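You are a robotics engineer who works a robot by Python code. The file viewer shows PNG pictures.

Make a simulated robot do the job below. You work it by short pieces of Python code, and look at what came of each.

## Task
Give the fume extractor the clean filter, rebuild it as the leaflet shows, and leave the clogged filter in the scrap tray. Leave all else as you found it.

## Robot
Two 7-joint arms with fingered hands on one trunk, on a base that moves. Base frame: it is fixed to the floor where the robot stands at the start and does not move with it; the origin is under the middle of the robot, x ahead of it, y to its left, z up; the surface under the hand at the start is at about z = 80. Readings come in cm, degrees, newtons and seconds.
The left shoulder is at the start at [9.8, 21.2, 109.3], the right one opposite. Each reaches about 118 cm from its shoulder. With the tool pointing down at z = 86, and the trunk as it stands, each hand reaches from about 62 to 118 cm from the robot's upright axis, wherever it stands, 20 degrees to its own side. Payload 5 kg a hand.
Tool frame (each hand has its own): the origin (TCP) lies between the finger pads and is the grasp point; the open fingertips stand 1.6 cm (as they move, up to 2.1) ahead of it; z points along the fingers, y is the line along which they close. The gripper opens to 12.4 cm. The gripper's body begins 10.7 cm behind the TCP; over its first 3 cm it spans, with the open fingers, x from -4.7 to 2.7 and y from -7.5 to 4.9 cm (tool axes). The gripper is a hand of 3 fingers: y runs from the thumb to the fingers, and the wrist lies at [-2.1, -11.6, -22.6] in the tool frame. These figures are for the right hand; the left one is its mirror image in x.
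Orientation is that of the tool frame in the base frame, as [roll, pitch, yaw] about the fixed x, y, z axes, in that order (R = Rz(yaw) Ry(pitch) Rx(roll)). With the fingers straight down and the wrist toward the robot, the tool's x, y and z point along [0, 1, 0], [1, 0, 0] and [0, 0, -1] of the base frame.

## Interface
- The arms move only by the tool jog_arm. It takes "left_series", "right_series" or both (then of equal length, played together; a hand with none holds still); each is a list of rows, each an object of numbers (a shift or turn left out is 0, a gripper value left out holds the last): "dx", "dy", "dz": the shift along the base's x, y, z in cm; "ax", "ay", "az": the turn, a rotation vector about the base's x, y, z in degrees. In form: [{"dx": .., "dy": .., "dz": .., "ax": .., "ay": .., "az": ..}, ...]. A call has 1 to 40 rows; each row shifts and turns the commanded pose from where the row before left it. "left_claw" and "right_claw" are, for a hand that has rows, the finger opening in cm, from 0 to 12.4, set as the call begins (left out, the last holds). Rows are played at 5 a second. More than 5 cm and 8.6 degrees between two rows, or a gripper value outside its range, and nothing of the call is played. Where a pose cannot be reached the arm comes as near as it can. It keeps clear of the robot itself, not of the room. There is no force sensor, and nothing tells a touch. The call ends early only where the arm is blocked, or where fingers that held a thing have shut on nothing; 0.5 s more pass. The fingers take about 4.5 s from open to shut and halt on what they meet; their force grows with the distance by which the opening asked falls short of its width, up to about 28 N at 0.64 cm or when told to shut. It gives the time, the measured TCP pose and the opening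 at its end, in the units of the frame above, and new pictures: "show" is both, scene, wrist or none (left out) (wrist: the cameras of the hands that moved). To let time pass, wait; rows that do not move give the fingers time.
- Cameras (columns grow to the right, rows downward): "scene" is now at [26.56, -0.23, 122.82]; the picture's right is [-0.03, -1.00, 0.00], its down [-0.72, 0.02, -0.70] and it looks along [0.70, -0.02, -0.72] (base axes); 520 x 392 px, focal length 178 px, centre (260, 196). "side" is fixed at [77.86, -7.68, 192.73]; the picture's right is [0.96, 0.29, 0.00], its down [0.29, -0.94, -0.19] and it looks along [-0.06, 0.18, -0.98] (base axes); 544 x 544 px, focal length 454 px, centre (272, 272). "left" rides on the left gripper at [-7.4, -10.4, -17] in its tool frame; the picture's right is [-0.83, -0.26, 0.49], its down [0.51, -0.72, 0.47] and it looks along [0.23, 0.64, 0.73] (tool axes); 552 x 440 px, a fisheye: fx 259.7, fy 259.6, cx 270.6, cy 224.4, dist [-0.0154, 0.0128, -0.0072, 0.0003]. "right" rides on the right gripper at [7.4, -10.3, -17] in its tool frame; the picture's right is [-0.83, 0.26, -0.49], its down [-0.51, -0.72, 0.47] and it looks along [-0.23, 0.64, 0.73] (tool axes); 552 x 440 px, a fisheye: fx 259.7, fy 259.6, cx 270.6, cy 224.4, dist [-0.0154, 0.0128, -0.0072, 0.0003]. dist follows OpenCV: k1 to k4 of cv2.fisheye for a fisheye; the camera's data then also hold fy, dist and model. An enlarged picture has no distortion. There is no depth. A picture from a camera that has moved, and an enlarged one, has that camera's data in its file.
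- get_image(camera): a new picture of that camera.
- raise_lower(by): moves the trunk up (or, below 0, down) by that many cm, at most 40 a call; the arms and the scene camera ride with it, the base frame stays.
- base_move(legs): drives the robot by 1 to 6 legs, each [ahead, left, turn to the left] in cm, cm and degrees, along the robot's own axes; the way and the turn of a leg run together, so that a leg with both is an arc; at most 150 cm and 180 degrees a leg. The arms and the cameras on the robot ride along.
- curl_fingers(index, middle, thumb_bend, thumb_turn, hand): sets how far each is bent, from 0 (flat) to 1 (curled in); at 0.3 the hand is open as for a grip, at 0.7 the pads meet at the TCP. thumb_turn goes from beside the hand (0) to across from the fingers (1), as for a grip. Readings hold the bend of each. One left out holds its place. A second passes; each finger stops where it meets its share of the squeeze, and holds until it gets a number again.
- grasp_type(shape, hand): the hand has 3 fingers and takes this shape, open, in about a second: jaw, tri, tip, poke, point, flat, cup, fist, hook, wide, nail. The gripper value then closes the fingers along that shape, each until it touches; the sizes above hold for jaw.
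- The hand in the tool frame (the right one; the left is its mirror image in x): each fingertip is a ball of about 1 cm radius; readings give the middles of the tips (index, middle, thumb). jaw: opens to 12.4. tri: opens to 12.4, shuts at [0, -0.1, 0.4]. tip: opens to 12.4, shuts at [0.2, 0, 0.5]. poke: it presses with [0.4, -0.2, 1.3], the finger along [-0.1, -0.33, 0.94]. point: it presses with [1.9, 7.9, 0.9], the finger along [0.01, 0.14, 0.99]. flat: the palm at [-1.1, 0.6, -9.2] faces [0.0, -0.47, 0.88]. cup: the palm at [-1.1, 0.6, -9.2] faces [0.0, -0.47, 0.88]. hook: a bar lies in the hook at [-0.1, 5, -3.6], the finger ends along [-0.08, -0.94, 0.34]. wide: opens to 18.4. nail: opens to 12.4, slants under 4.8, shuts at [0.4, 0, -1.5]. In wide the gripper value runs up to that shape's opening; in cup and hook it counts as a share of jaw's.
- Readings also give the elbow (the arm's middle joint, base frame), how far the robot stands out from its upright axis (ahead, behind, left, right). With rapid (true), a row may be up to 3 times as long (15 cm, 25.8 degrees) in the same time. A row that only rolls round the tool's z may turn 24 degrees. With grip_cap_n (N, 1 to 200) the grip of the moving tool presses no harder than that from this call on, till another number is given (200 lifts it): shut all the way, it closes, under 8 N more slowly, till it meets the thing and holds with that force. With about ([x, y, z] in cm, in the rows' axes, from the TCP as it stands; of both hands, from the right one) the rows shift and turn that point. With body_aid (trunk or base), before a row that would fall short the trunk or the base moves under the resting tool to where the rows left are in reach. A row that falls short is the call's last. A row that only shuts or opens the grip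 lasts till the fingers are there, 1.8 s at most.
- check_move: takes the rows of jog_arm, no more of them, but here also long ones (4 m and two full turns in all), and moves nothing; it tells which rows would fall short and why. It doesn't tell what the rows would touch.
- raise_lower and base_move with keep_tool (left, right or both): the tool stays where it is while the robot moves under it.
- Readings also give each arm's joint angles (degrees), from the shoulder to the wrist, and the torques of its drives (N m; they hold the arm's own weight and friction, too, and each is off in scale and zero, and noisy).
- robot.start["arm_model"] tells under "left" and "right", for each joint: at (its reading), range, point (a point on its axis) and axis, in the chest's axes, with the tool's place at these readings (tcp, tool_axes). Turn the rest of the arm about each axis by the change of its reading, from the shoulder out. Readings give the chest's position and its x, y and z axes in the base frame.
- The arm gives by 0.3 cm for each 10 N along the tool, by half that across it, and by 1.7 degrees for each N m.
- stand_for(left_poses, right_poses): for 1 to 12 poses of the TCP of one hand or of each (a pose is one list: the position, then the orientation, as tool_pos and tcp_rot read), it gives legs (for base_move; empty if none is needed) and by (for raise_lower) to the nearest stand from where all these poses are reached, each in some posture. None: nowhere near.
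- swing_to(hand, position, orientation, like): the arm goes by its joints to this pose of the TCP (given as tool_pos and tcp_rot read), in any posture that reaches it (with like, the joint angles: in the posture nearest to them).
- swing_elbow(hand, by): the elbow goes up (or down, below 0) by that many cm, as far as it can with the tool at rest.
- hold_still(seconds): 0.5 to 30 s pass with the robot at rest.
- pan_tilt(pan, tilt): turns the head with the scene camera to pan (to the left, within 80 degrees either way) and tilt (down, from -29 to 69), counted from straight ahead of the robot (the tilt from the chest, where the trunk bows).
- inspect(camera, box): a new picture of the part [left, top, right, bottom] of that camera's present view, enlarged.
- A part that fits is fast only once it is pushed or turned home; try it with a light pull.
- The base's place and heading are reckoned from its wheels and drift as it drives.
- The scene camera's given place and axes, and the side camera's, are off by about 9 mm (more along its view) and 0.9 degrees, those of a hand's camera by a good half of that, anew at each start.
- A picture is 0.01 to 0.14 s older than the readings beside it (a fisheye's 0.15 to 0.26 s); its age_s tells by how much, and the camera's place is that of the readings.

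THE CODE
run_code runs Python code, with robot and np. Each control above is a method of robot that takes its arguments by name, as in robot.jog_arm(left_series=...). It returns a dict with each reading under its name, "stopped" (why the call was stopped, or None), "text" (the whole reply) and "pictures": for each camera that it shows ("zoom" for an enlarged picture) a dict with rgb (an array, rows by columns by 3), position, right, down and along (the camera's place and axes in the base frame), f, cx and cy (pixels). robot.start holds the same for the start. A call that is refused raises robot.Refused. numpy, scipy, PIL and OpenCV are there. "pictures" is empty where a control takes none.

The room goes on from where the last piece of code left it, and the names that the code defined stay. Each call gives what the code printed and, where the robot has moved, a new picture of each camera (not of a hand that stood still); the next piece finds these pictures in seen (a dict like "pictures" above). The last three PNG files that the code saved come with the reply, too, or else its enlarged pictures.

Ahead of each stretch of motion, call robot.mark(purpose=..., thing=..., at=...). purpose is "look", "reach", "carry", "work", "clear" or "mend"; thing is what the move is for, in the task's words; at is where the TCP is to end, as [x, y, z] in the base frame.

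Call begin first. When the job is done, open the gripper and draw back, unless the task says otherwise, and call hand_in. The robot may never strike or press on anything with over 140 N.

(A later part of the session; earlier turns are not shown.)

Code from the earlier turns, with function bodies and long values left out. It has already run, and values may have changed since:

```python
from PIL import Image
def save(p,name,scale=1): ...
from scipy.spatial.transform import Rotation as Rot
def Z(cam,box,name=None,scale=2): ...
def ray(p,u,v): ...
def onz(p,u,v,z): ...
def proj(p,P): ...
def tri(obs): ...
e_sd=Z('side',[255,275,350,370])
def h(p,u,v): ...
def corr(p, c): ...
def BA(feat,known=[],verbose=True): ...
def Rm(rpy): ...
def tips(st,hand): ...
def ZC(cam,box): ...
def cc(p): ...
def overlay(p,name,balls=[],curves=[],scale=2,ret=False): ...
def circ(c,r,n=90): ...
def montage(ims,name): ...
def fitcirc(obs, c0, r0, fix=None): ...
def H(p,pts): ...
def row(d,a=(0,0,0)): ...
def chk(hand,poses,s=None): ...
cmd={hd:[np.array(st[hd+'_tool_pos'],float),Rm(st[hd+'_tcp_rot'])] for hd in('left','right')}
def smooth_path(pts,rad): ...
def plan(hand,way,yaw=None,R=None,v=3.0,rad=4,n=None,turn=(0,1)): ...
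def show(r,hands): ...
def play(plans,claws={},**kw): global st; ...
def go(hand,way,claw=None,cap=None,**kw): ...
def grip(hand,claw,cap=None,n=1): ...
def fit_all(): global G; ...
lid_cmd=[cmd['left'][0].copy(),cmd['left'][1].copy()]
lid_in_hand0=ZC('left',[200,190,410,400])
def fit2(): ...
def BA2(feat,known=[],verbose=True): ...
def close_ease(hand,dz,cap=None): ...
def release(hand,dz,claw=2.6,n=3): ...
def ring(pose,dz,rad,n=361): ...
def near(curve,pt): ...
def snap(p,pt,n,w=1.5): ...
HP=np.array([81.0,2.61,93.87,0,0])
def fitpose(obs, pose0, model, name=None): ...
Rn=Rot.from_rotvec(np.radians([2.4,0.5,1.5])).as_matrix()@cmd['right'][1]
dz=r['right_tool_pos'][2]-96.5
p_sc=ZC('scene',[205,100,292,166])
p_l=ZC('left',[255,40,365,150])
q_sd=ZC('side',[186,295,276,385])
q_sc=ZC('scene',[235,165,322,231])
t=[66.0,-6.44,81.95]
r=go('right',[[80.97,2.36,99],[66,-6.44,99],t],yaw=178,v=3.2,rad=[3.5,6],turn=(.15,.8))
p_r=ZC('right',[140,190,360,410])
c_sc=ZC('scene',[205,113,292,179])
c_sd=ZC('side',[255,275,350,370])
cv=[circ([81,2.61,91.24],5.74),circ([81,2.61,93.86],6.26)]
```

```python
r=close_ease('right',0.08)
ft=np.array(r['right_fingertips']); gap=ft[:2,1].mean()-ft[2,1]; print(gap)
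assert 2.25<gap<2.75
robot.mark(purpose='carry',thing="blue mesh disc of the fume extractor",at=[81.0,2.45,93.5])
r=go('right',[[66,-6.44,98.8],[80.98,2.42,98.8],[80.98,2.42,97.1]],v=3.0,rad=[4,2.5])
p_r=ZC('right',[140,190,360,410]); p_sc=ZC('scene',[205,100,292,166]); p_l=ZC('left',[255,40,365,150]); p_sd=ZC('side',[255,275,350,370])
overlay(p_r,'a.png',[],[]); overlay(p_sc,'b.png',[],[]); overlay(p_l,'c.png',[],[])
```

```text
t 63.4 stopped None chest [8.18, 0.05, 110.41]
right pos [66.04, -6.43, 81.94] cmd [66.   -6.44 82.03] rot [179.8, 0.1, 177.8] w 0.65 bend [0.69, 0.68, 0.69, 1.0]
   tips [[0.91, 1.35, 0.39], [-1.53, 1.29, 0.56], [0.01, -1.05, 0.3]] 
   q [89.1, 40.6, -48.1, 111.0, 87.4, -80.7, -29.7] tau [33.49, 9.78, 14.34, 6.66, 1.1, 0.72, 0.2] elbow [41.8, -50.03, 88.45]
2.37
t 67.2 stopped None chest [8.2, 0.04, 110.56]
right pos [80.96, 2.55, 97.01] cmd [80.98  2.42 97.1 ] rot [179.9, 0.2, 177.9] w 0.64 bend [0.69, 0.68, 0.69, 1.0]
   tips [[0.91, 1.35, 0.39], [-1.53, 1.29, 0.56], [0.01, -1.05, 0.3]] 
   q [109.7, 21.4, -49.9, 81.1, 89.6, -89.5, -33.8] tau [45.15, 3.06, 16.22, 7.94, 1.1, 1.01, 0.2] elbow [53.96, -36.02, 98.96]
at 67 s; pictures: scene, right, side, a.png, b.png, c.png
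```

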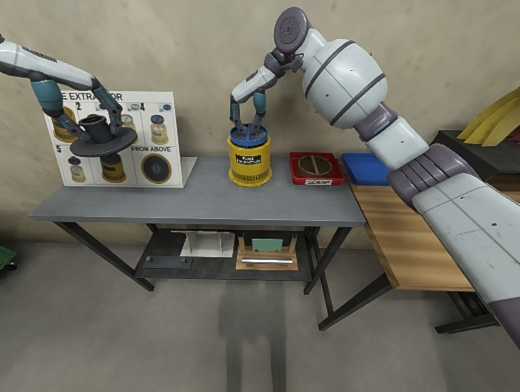

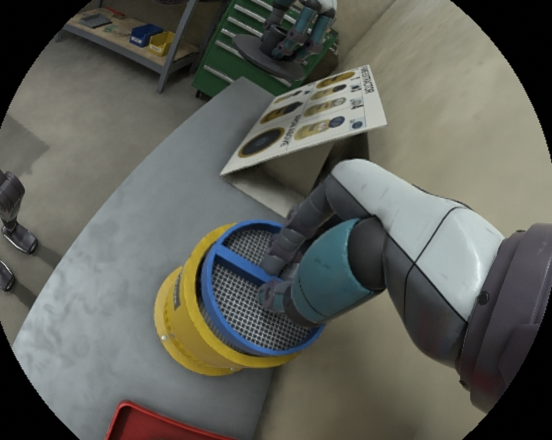

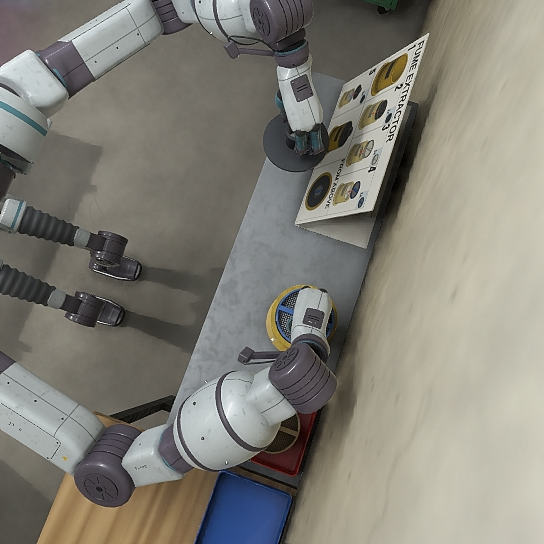

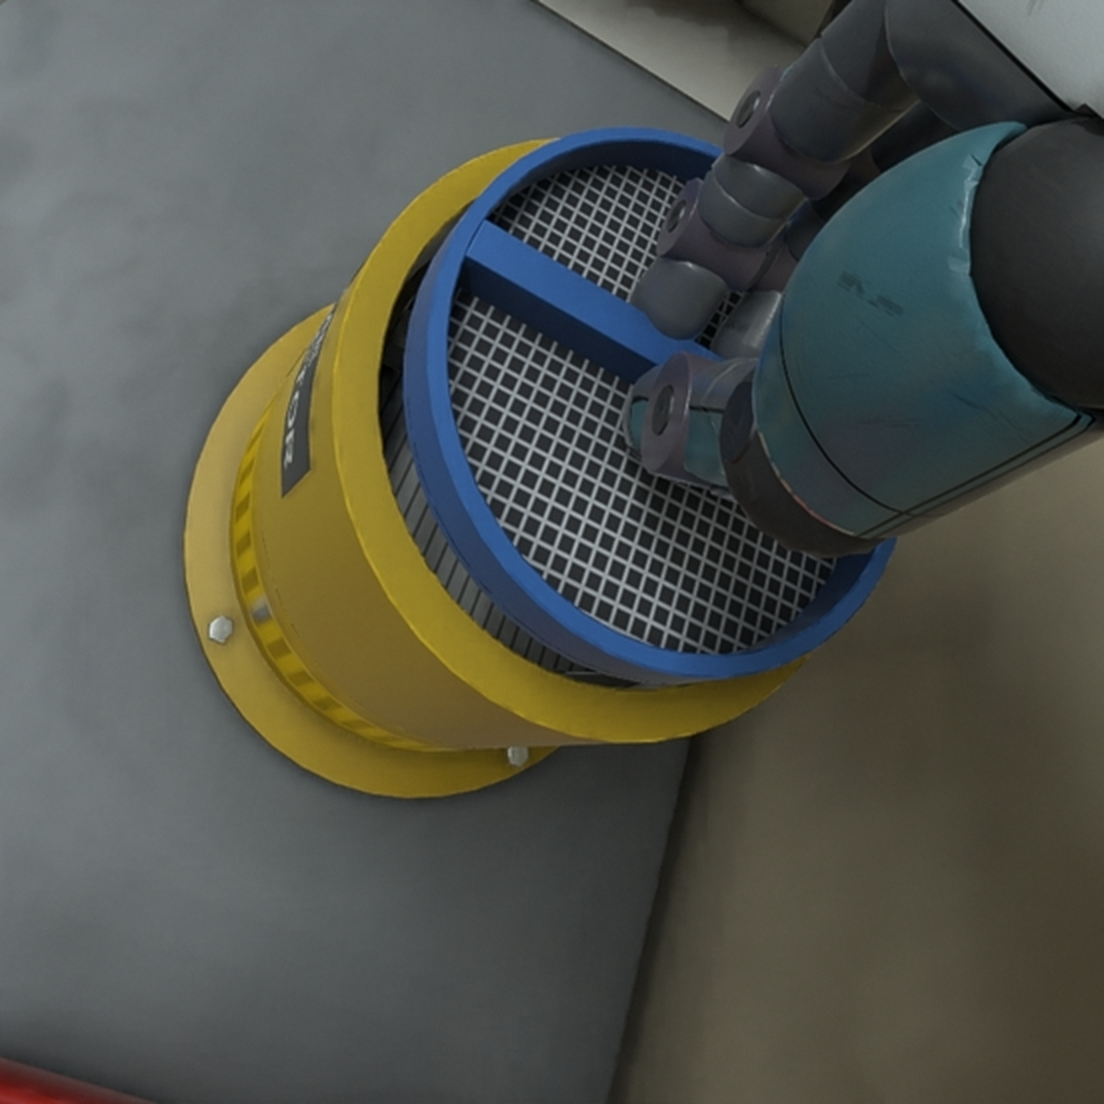

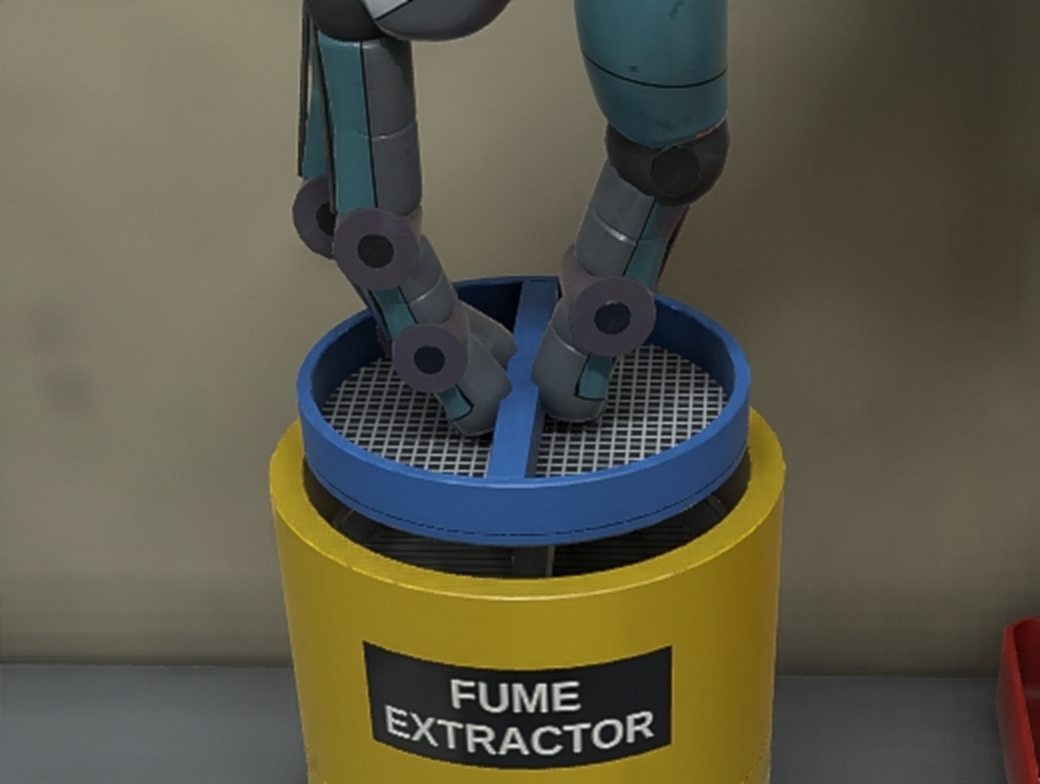

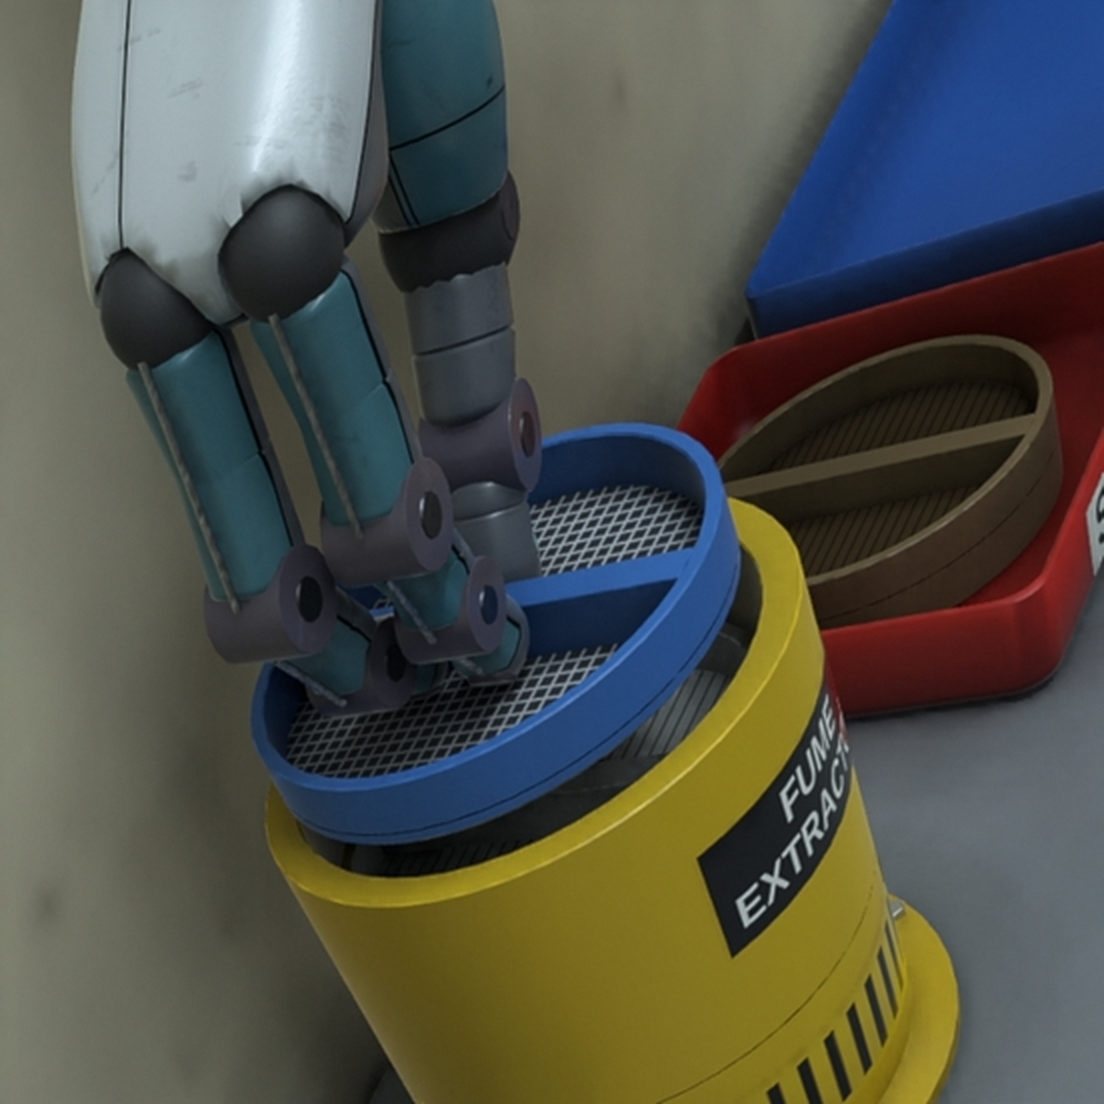

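```python
obs=[(p_r,'top',[(570,135),(625,127),(685,136),(510,166),(720,680),(800,658),(860,607)]),
(p_r,'bot',[(410,320),(403,390),(417,475),(460,559),(520,625),(590,669)]),
(p_r,'ri',[(425,245),(390,315),(378,400),(400,510),(455,600),(530,661),(610,687)]),
(p_r,'ro',[(480,155),(420,193),(380,241),(650,742),(720,725),(775,690)]),
(p_sc,'top',[(315,346),(355,315),(700,313),(735,343),(500,276),(420,479),(520,487),(620,474)]),
(p_sc,'bot',[(340,496),(420,533),(520,545),(630,531),(710,495)]),
(p_sc,'ri',[(325,513),(420,564),(520,577),(640,561),(725,513)]),
(p_sc,'ro',[(280,437),(272,455),(772,427),(782,450)]),
(p_l,'top',[(570,429),(625,422),(680,432),(251,710),(260,675),(718,470)]),
(p_l,'bot',[(330,838),(390,844),(490,821),(580,771),(680,690),(725,619)]),
(p_l,'ri',[(320,858),(390,877),(480,862),(590,810),(700,723),(755,630)]),
(p_l,'ro',[(266,815),(765,512),(793,545)])]
BM={'top':(0,6.17),'bot':(-1.7,6.17)}
pb=fitpose(obs,[81,2.6,96.4,0,0],BM,'a.png')
print('bottom centre',ring(pb,-1.7,0)[0])
overlay(p_sd,'c.png',[],[ring(pb,0,6.17),ring(HP,0,7.22)])
```

```text
pose [81.15  2.61 96.49 -0.3  -0.24] sd [0.01 0.01 0.02 0.13 0.14] rms px 0.6271680354298861 max 2.510347867740944
bottom centre [81.16  2.6  94.79]
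at 67 s; pictures: a.png, xa.png, c.png
```

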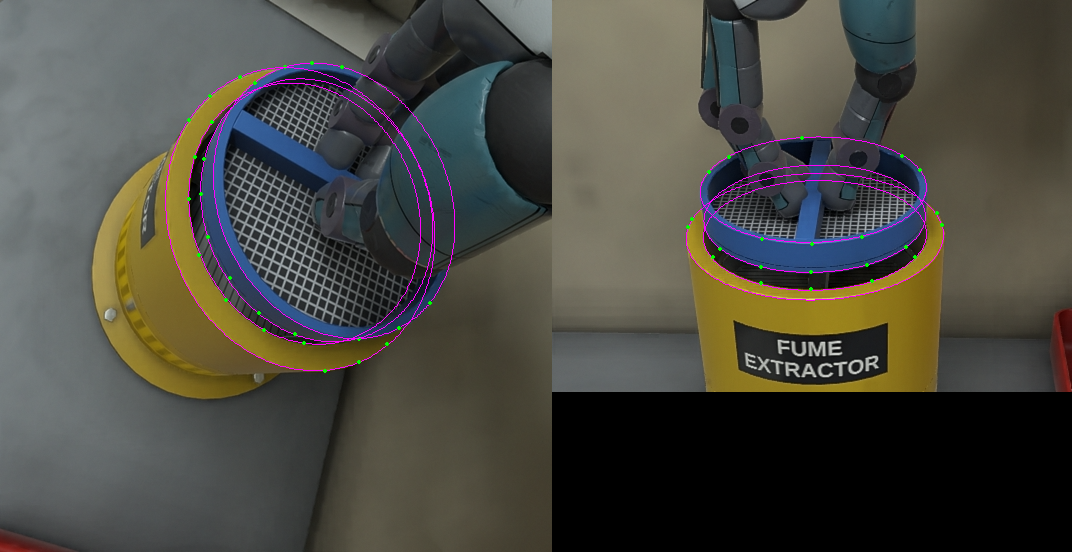

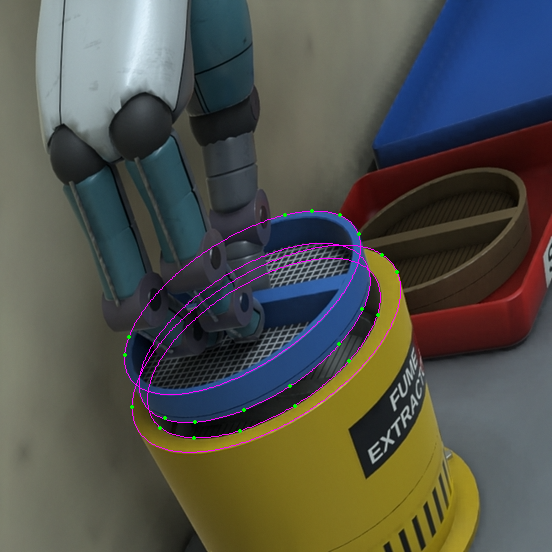

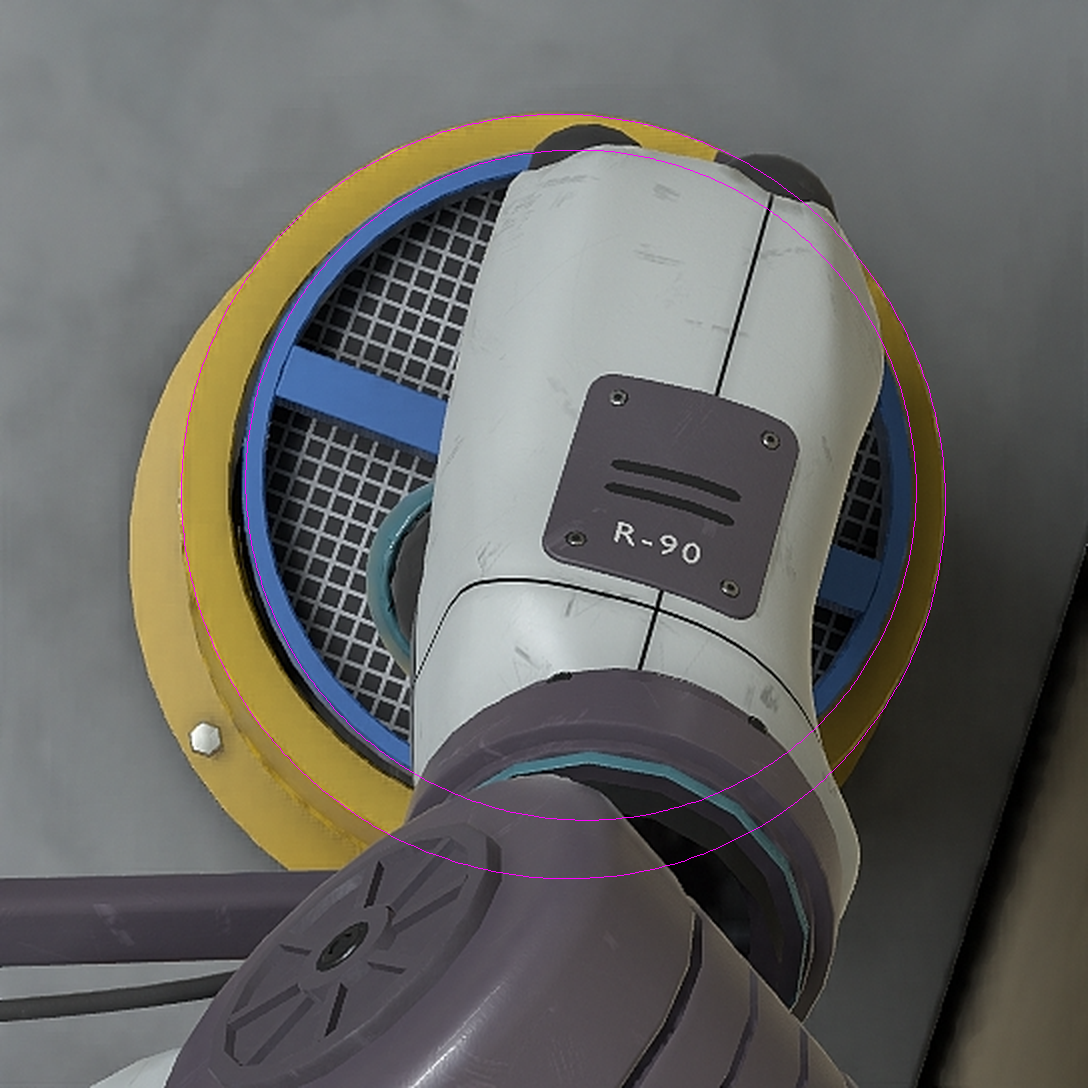

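```python
Rn=Rot.from_rotvec(np.radians([0.3,0.2,1.2])).as_matrix()@cmd['right'][1]
r=go('right',[[80.89,2.42,96.7],[80.89,2.42,95.55]],R=Rn,n=6,rad=.1,turn=(0,.45))
dz=r['right_tool_pos'][2]-95.55; print('lag',dz)
if dz<0.17 and r['right_joint torques'][0]>42.3:
    r=go('right',[[80.89,2.42,93.4]],n=6)
p_r=ZC('right',[140,190,360,410]); p_sc=ZC('scene',[205,100,292,166]); lid_in_hand1=ZC('left',[200,190,410,400])
overlay(p_r,'a.png',[],[]); overlay(p_sc,'b.png',[],[circ([81,2.61,92.94],5.74),circ([81,2.61,93.86],6.26)])
montage([Image.fromarray(p['rgb'].astype(np.uint8)) for p in (lid_in_hand0,lid_in_hand1)],'c.png')
```

```text
t 68.5 stopped None chest [8.2, 0.03, 110.56]
right pos [81.02, 2.58, 95.54] cmd [80.89  2.42 95.55] rot [179.9, 0.2, 178.9] w 0.58 bend [0.69, 0.68, 0.69, 1.0]
   tips [[0.9, 1.25, 0.44], [-1.66, 1.28, 0.47], [0.01, -1.05, 0.3]] 
   q [108.6, 21.5, -50.0, 81.2, 89.5, -89.2, -35.3] tau [44.31, 2.82, 15.99, 7.13, 1.07, 1.02, 0.25] elbow [53.96, -36.21, 98.08]
lag -0.009999999999990905
t 70.0 stopped None chest [8.16, 0.03, 110.51]
right pos [80.86, 2.63, 93.6] cmd [80.89  2.42 93.4 ] rot [179.8, 0.2, 178.9] w 0.59 bend [0.69, 0.68, 0.69, 1.0]
   tips [[0.9, 1.25, 0.44], [-1.66, 1.28, 0.47], [0.01, -1.05, 0.3]] 
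   q [107.4, 22.1, -50.9, 81.8, 89.3, -87.6, -35.9] tau [41.66, 1.58, 13.11, 6.01, 1.03, 0.53, 0.22] elbow [53.66, -36.74, 96.78]
at 70 s; pictures: scene, right, side, a.png, b.png, c.png
```

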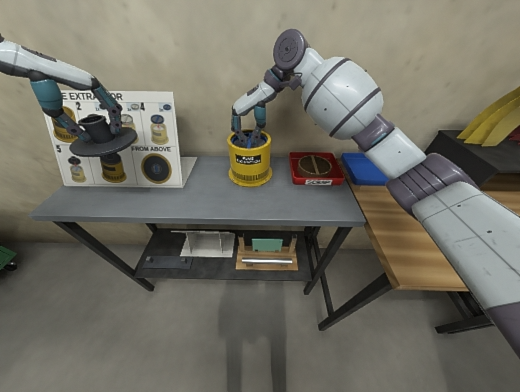

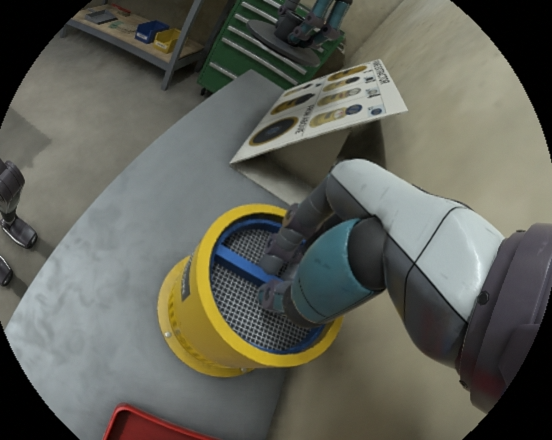

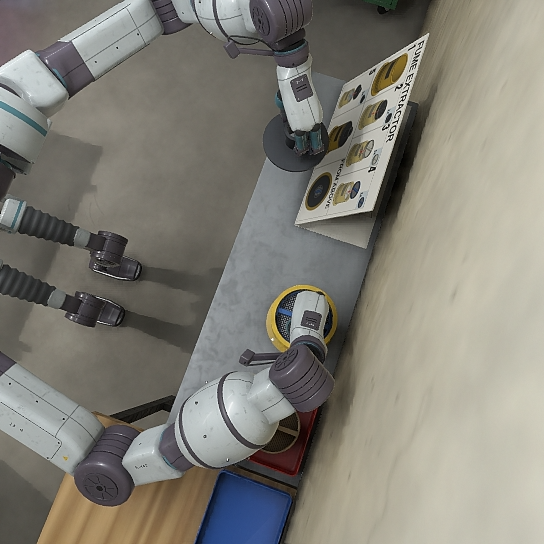

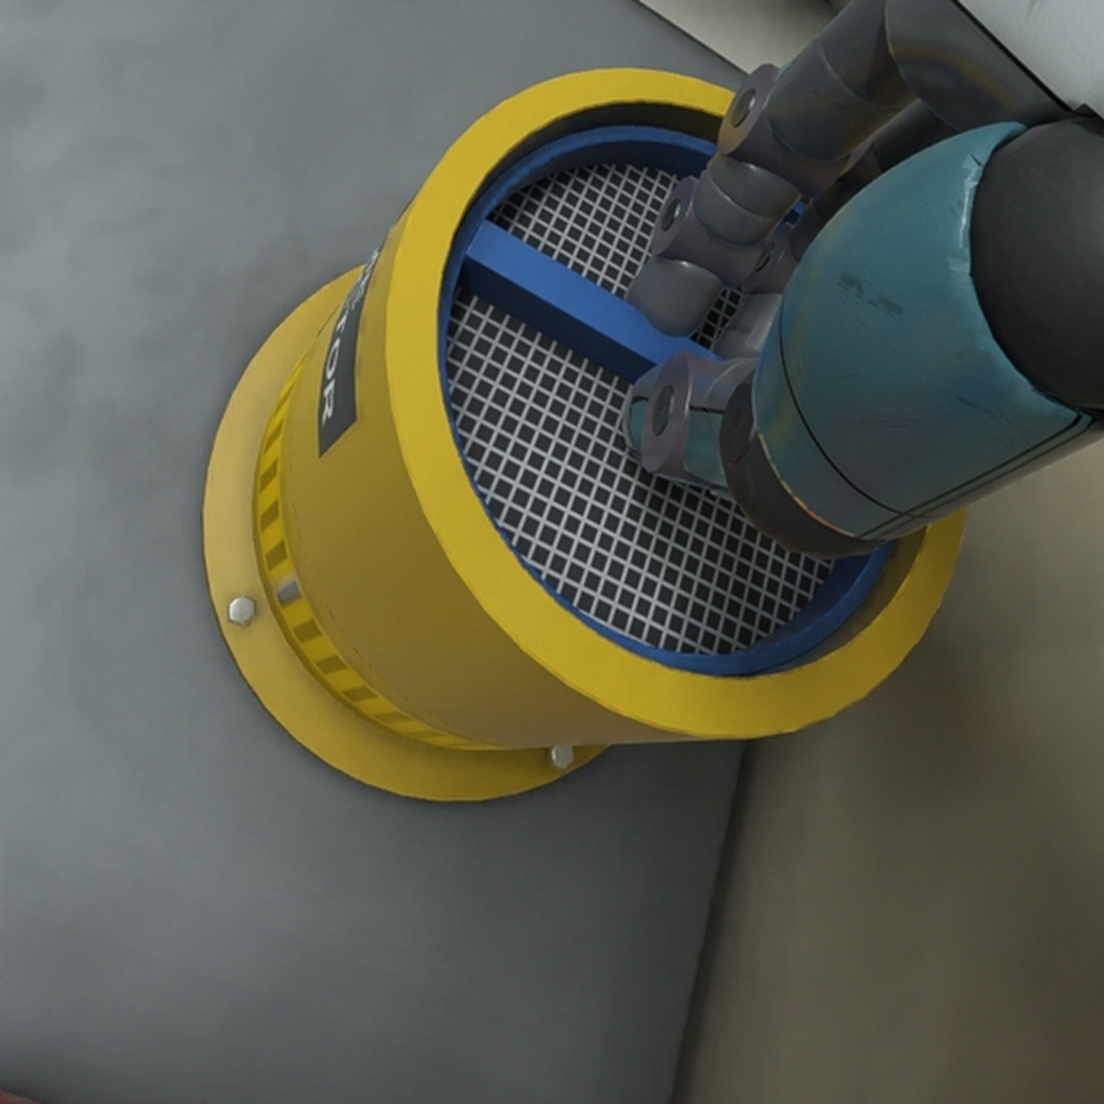

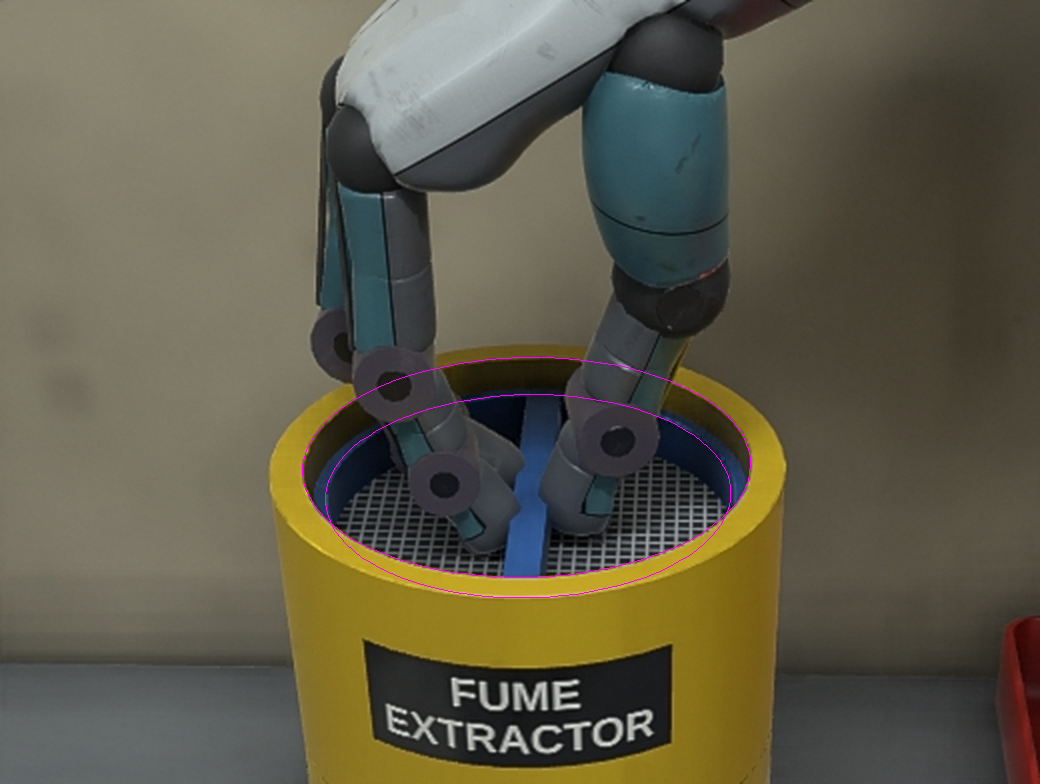

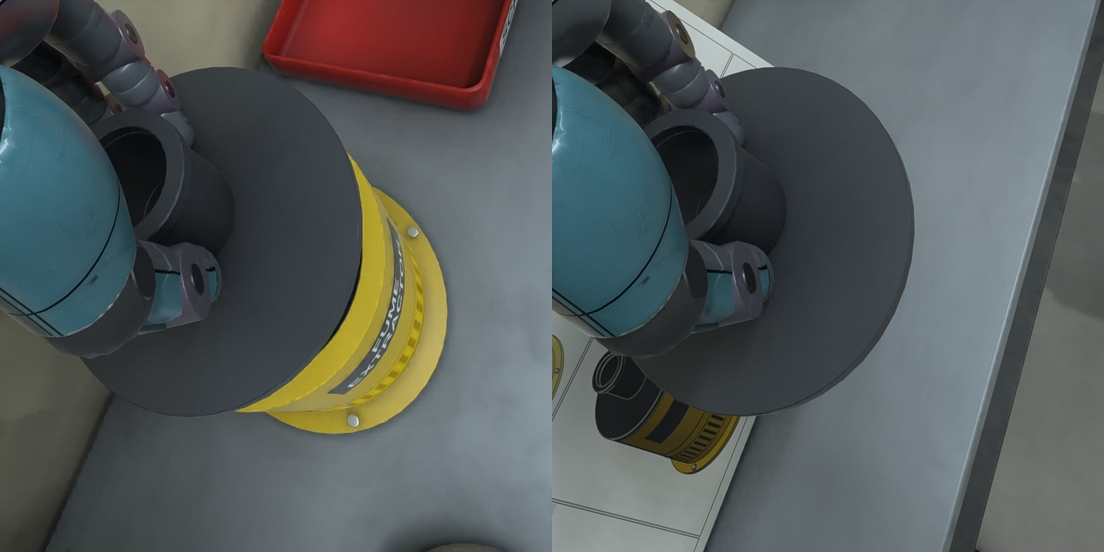

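```python
t=[73,-22,101]
robot.mark(purpose='clear',thing="blue mesh disc of the fume extractor",at=t)
r=release('right',0.35)
assert not r['stopped'] and r['right_width']>1.8
r=go('right',[[80.89,2.42,100],t],yaw=150,v=3.6,rad=4,turn=(.2,1))
c_sc=ZC('scene',[205,113,292,179]); c_sd=ZC('side',[255,275,350,370])
cv=[circ([81,2.61,92.94],5.74),circ([81,2.61,93.86],6.26)]
overlay(c_sc,'b.png',[],cv); overlay(c_sd,'c.png',[],[])
```

```text
t 71.2 stopped None chest [8.21, 0.0, 110.36]
right pos [80.9, 2.48, 93.59] cmd [80.89  2.42 93.75] rot [179.9, 0.2, 178.9] w 2.62 bend [0.61, 0.62, 0.61, 1.0]
   tips [[0.87, 2.47, 0.52], [-1.63, 2.17, 0.47], [-0.02, -2.41, 0.28]] 
   q [107.5, 22.1, -50.9, 81.8, 89.3, -87.8, -35.8] tau [45.21, 2.76, 15.15, 7.74, 1.28, 1.01, 0.06] elbow [53.28, -36.91, 97.21]
t 74.1 stopped None chest [8.13, 0.04, 110.43]
right pos [72.94, -21.87, 100.95] cmd [ 73. -22. 101.] rot [-179.9, 0.5, 149.8] w 2.69 bend [0.62, 0.61, 0.61, 1.0]
   tips [[0.81, 2.17, 0.51], [-1.57, 2.35, 0.52], [-0.02, -2.41, 0.28]] 
   q [102.9, 50.6, -39.9, 104.7, 90.8, -87.9, -12.2] tau [35.4, 8.9, 14.74, 3.12, 0.66, 1.03, 0.2] elbow [40.68, -56.53, 99.39]
at 74 s; pictures: scene, right, side, b.png, c.png
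```

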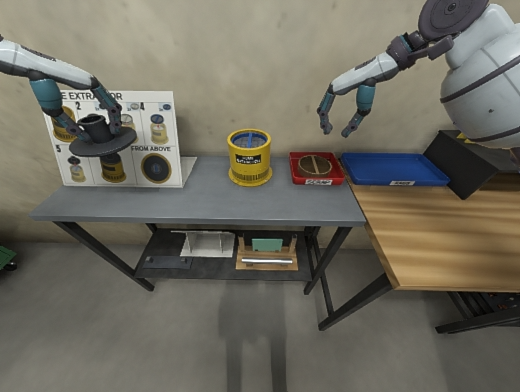

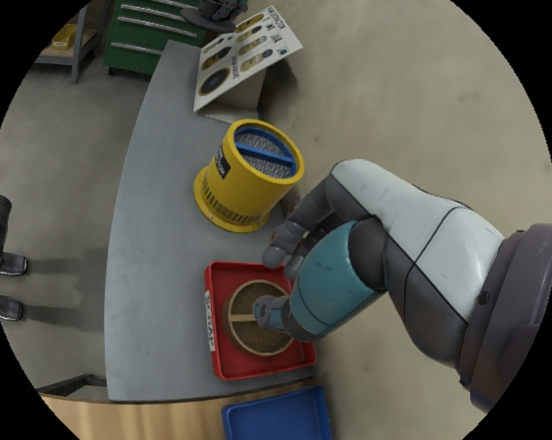

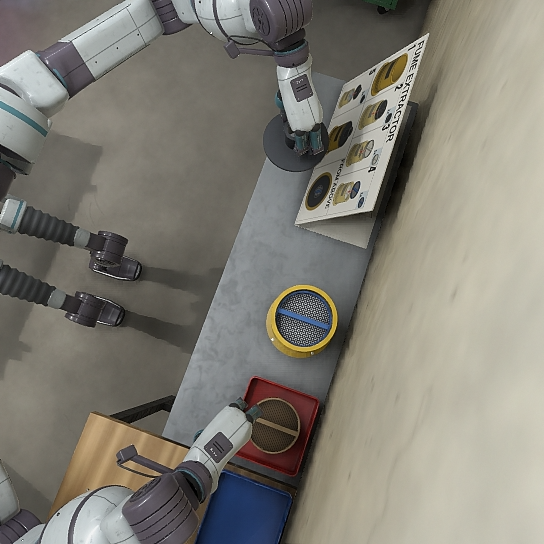

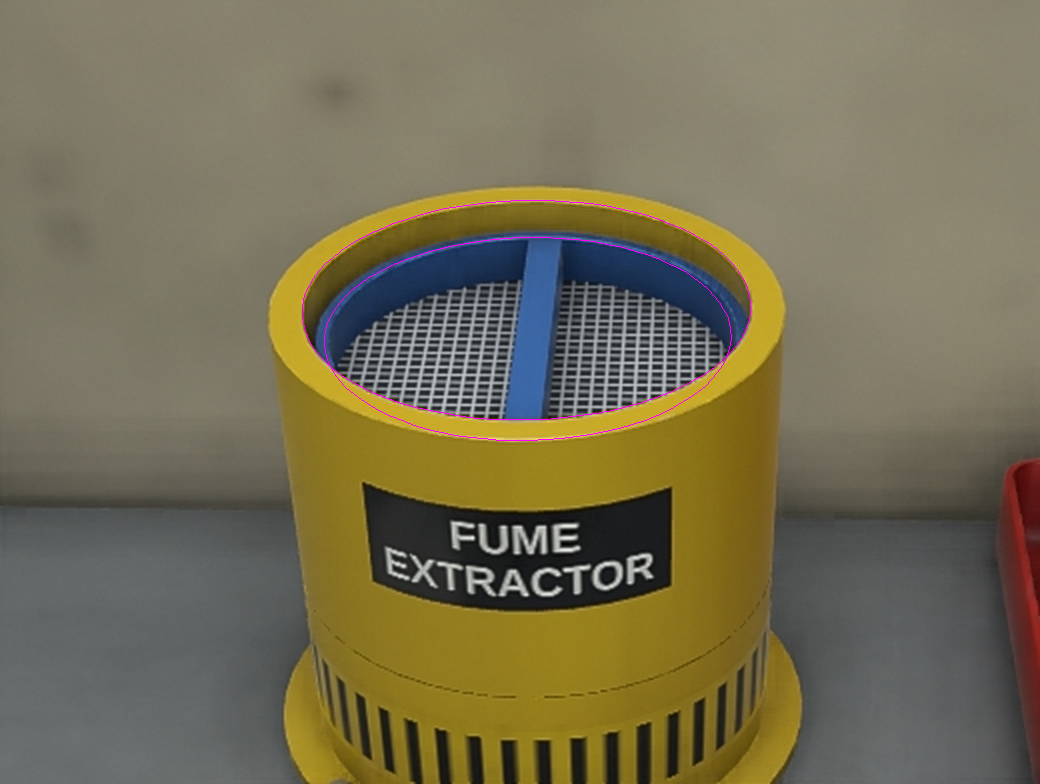

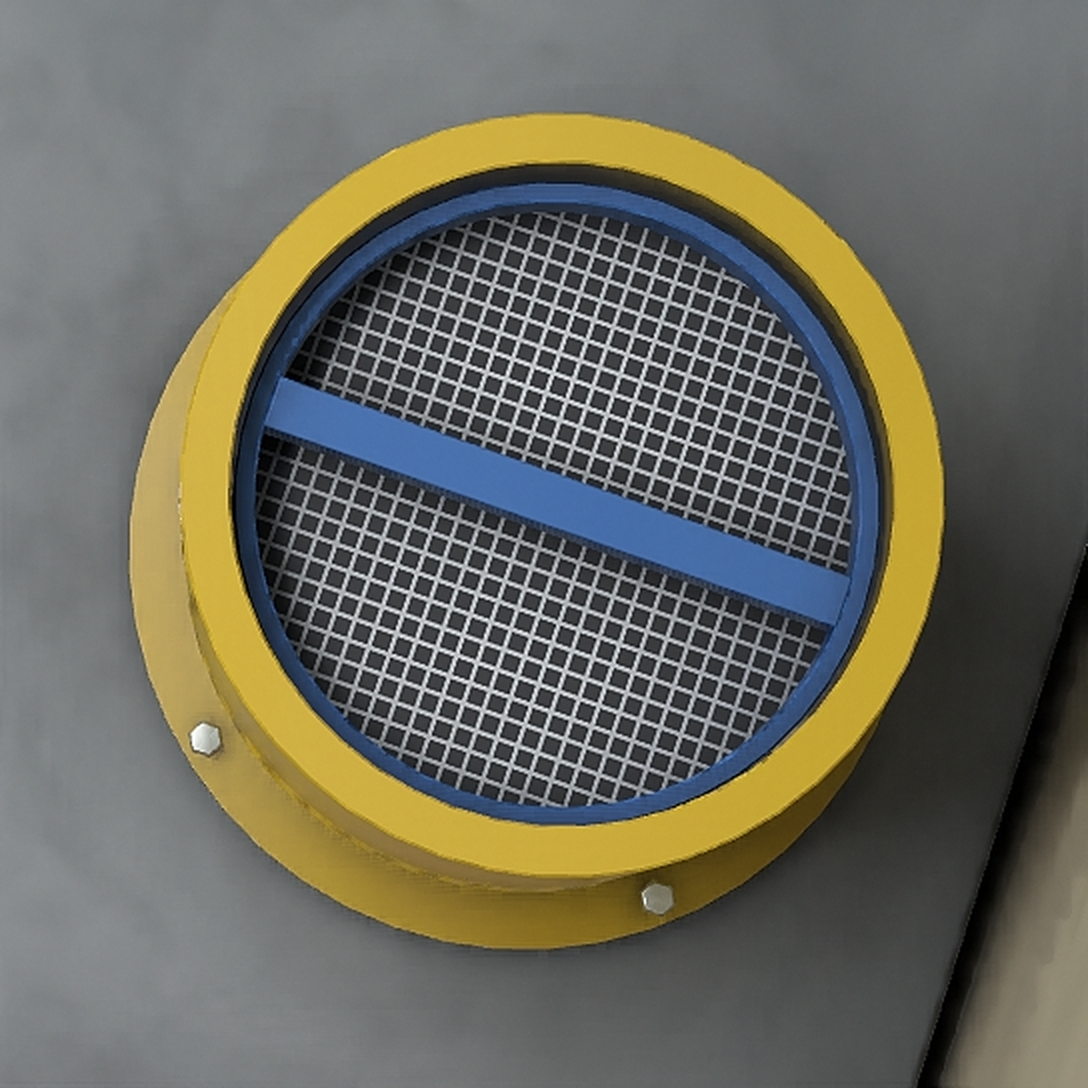

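```python
L=lid_cmd[0]
robot.mark(purpose='carry',thing="fume extractor's lid",at=L.tolist())
r=go('left',[L+[0,0,5],L+[0,0,1.9]],v=3.8,rad=3)
p_r=ZC('right',[190,85,340,235]); p_sc=ZC('scene',[205,100,292,166]); p_sd=ZC('side',[255,275,350,370])
cv=[circ([81,2.61,94.52+1.9],7.2)]
overlay(p_r,'a.png',[],[]); overlay(p_sc,'b.png',[],[]); overlay(p_sd,'c.png',[],[])
```

```text
t 77.8 stopped None chest [8.08, -0.01, 110.5]
left pos [80.95, 2.41, 98.81] cmd [80.94  2.33 98.9 ] rot [180.0, 0.1, 44.8] w 3.31 bend [0.59, 0.6, 0.57, 1.0]
   tips [[-0.78, 2.61, 0.47], [1.4, 2.54, 0.5], [0.03, -3.17, 0.41]] 
   q [106.1, 27.9, -46.1, 97.3, 66.5, -88.7, 10.2] tau [42.16, 1.74, 15.54, 6.97, -0.04, 1.13, 0.48] elbow [51.36, 41.33, 97.08]
at 78 s; pictures: scene, left, side, a.png, b.png, c.png
```

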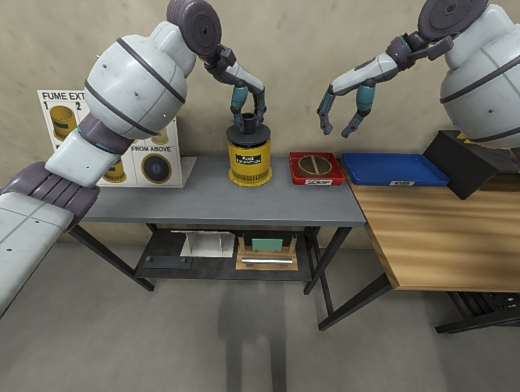

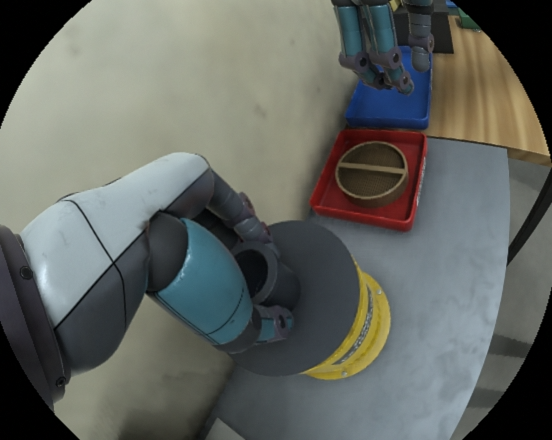

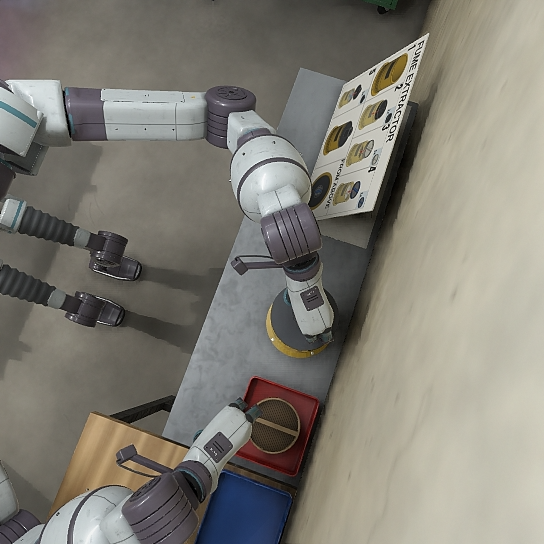

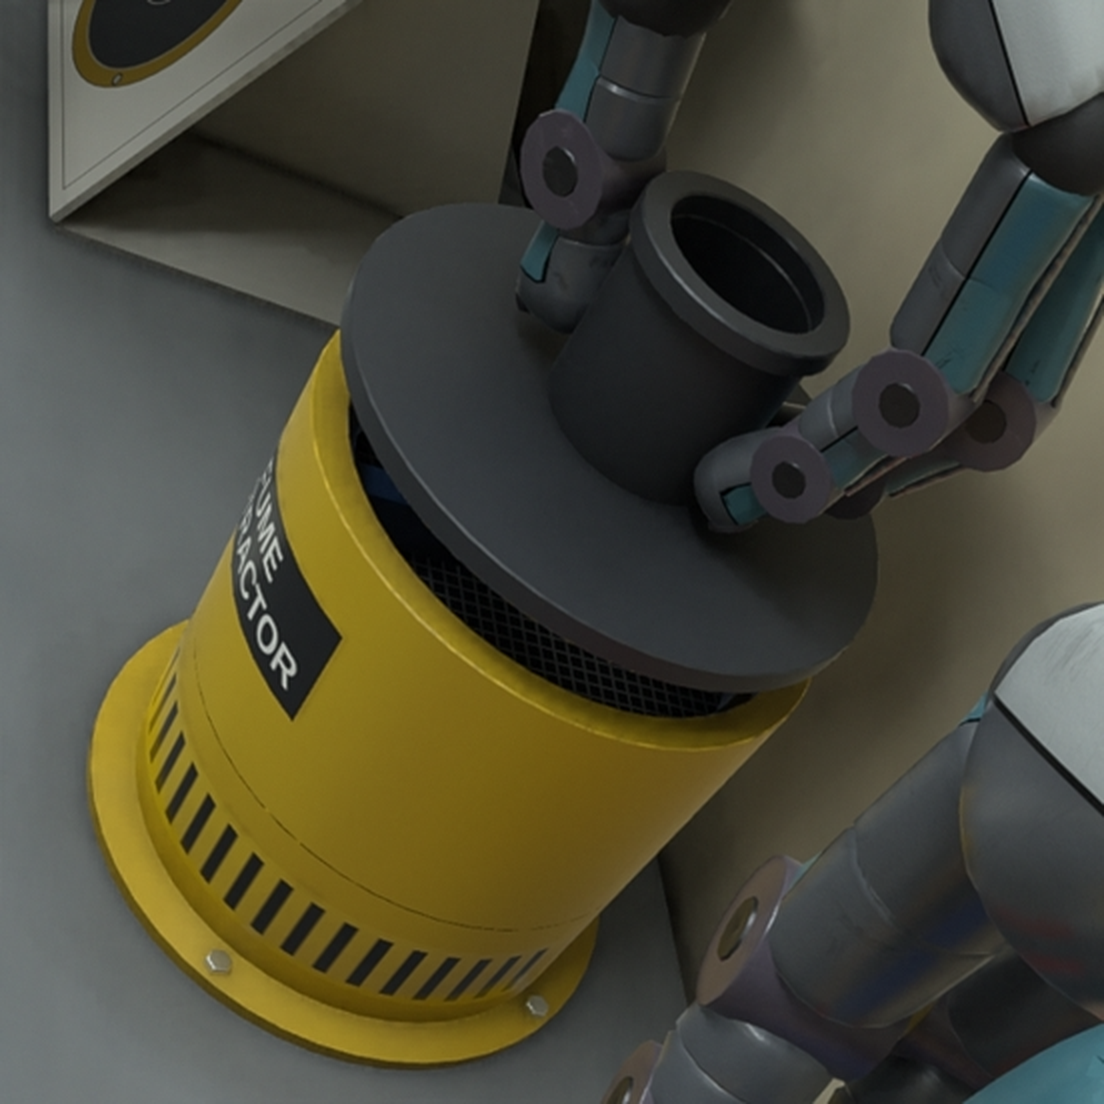

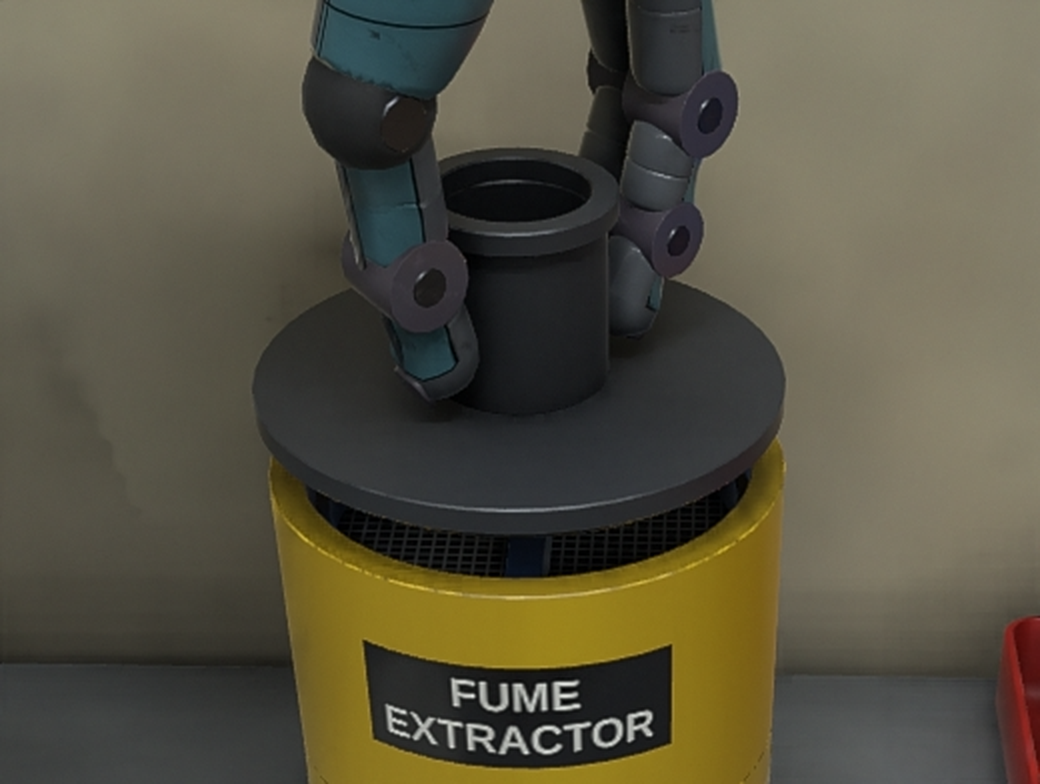

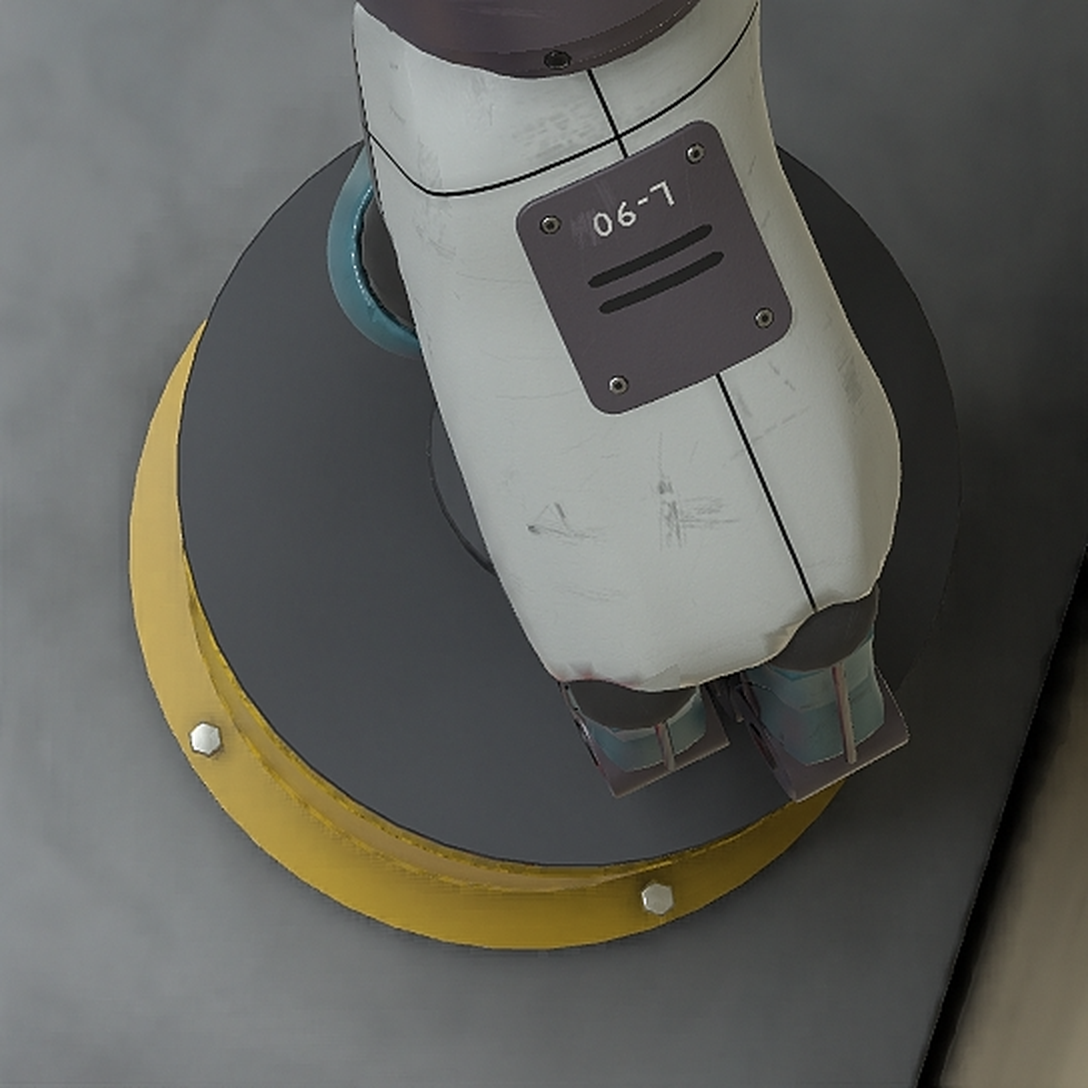

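```python
obs=[(p_r,'top',[(390,226),(430,207),(480,202),(877,570),(865,620),(400,450),(500,565),(650,655)]),
(p_r,'bot',[(375,455),(450,555),(550,630),(650,679),(730,693)]),
(p_r,'ri',[(360,480),(420,577),(520,665),(610,706),(690,717)]),
(p_r,'ro',[(325,352),(340,510),(420,620),(560,718),(680,750)]),
(p_sc,'top',[(270,345),(320,305),(720,299),(765,338),(420,498),(520,510),(640,495)]),
(p_sc,'bot',[(340,497),(420,523),(520,534),(630,523),(710,493)]),
(p_sc,'ri',[(325,513),(420,564),(520,577),(640,561),(725,513)]),
(p_sc,'ro',[(400,579),(520,597),(660,575)]),
(p_sd,'top',[(300,190),(230,276),(178,470),(215,637),(300,760),(430,841),(560,865),(720,836),(850,205),(920,305),(957,420)]),
(p_sd,'ro',[(300,771),(430,852),(560,876),(220,660)])]
LM={'top':(0,7.22),'bot':(-.65,7.22)}
pl=fitpose(obs,[81,2.6,96.4,0,0],LM,'a.png')
print(fitcirc(H(p_sd,[(300,190),(230,276),(178,470),(430,841),(560,865),(720,836),(850,205),(920,305),(957,420)]),[81,2.6,96.4],7.2,{2:96.4}))
print(fitcirc(H(e_sd,[(560,107),(949,500),(570,875),(181,480),(242,277),(880,716)]),[81,2.6,94.5],7.2,{2:94.52}))
```

```text
pose [80.86  2.73 96.49  0.02 -0.72] sd [0.02 0.01 0.02 0.16 0.15] rms px 0.5769174485947278 max 1.318538445974743
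(array([80.9 ,  2.75, 96.4 ,  7.21]), 0.04)
(array([80.97,  2.64, 94.52,  7.22]), 0.01)
at 78 s; pictures: a.png, xa.png
```

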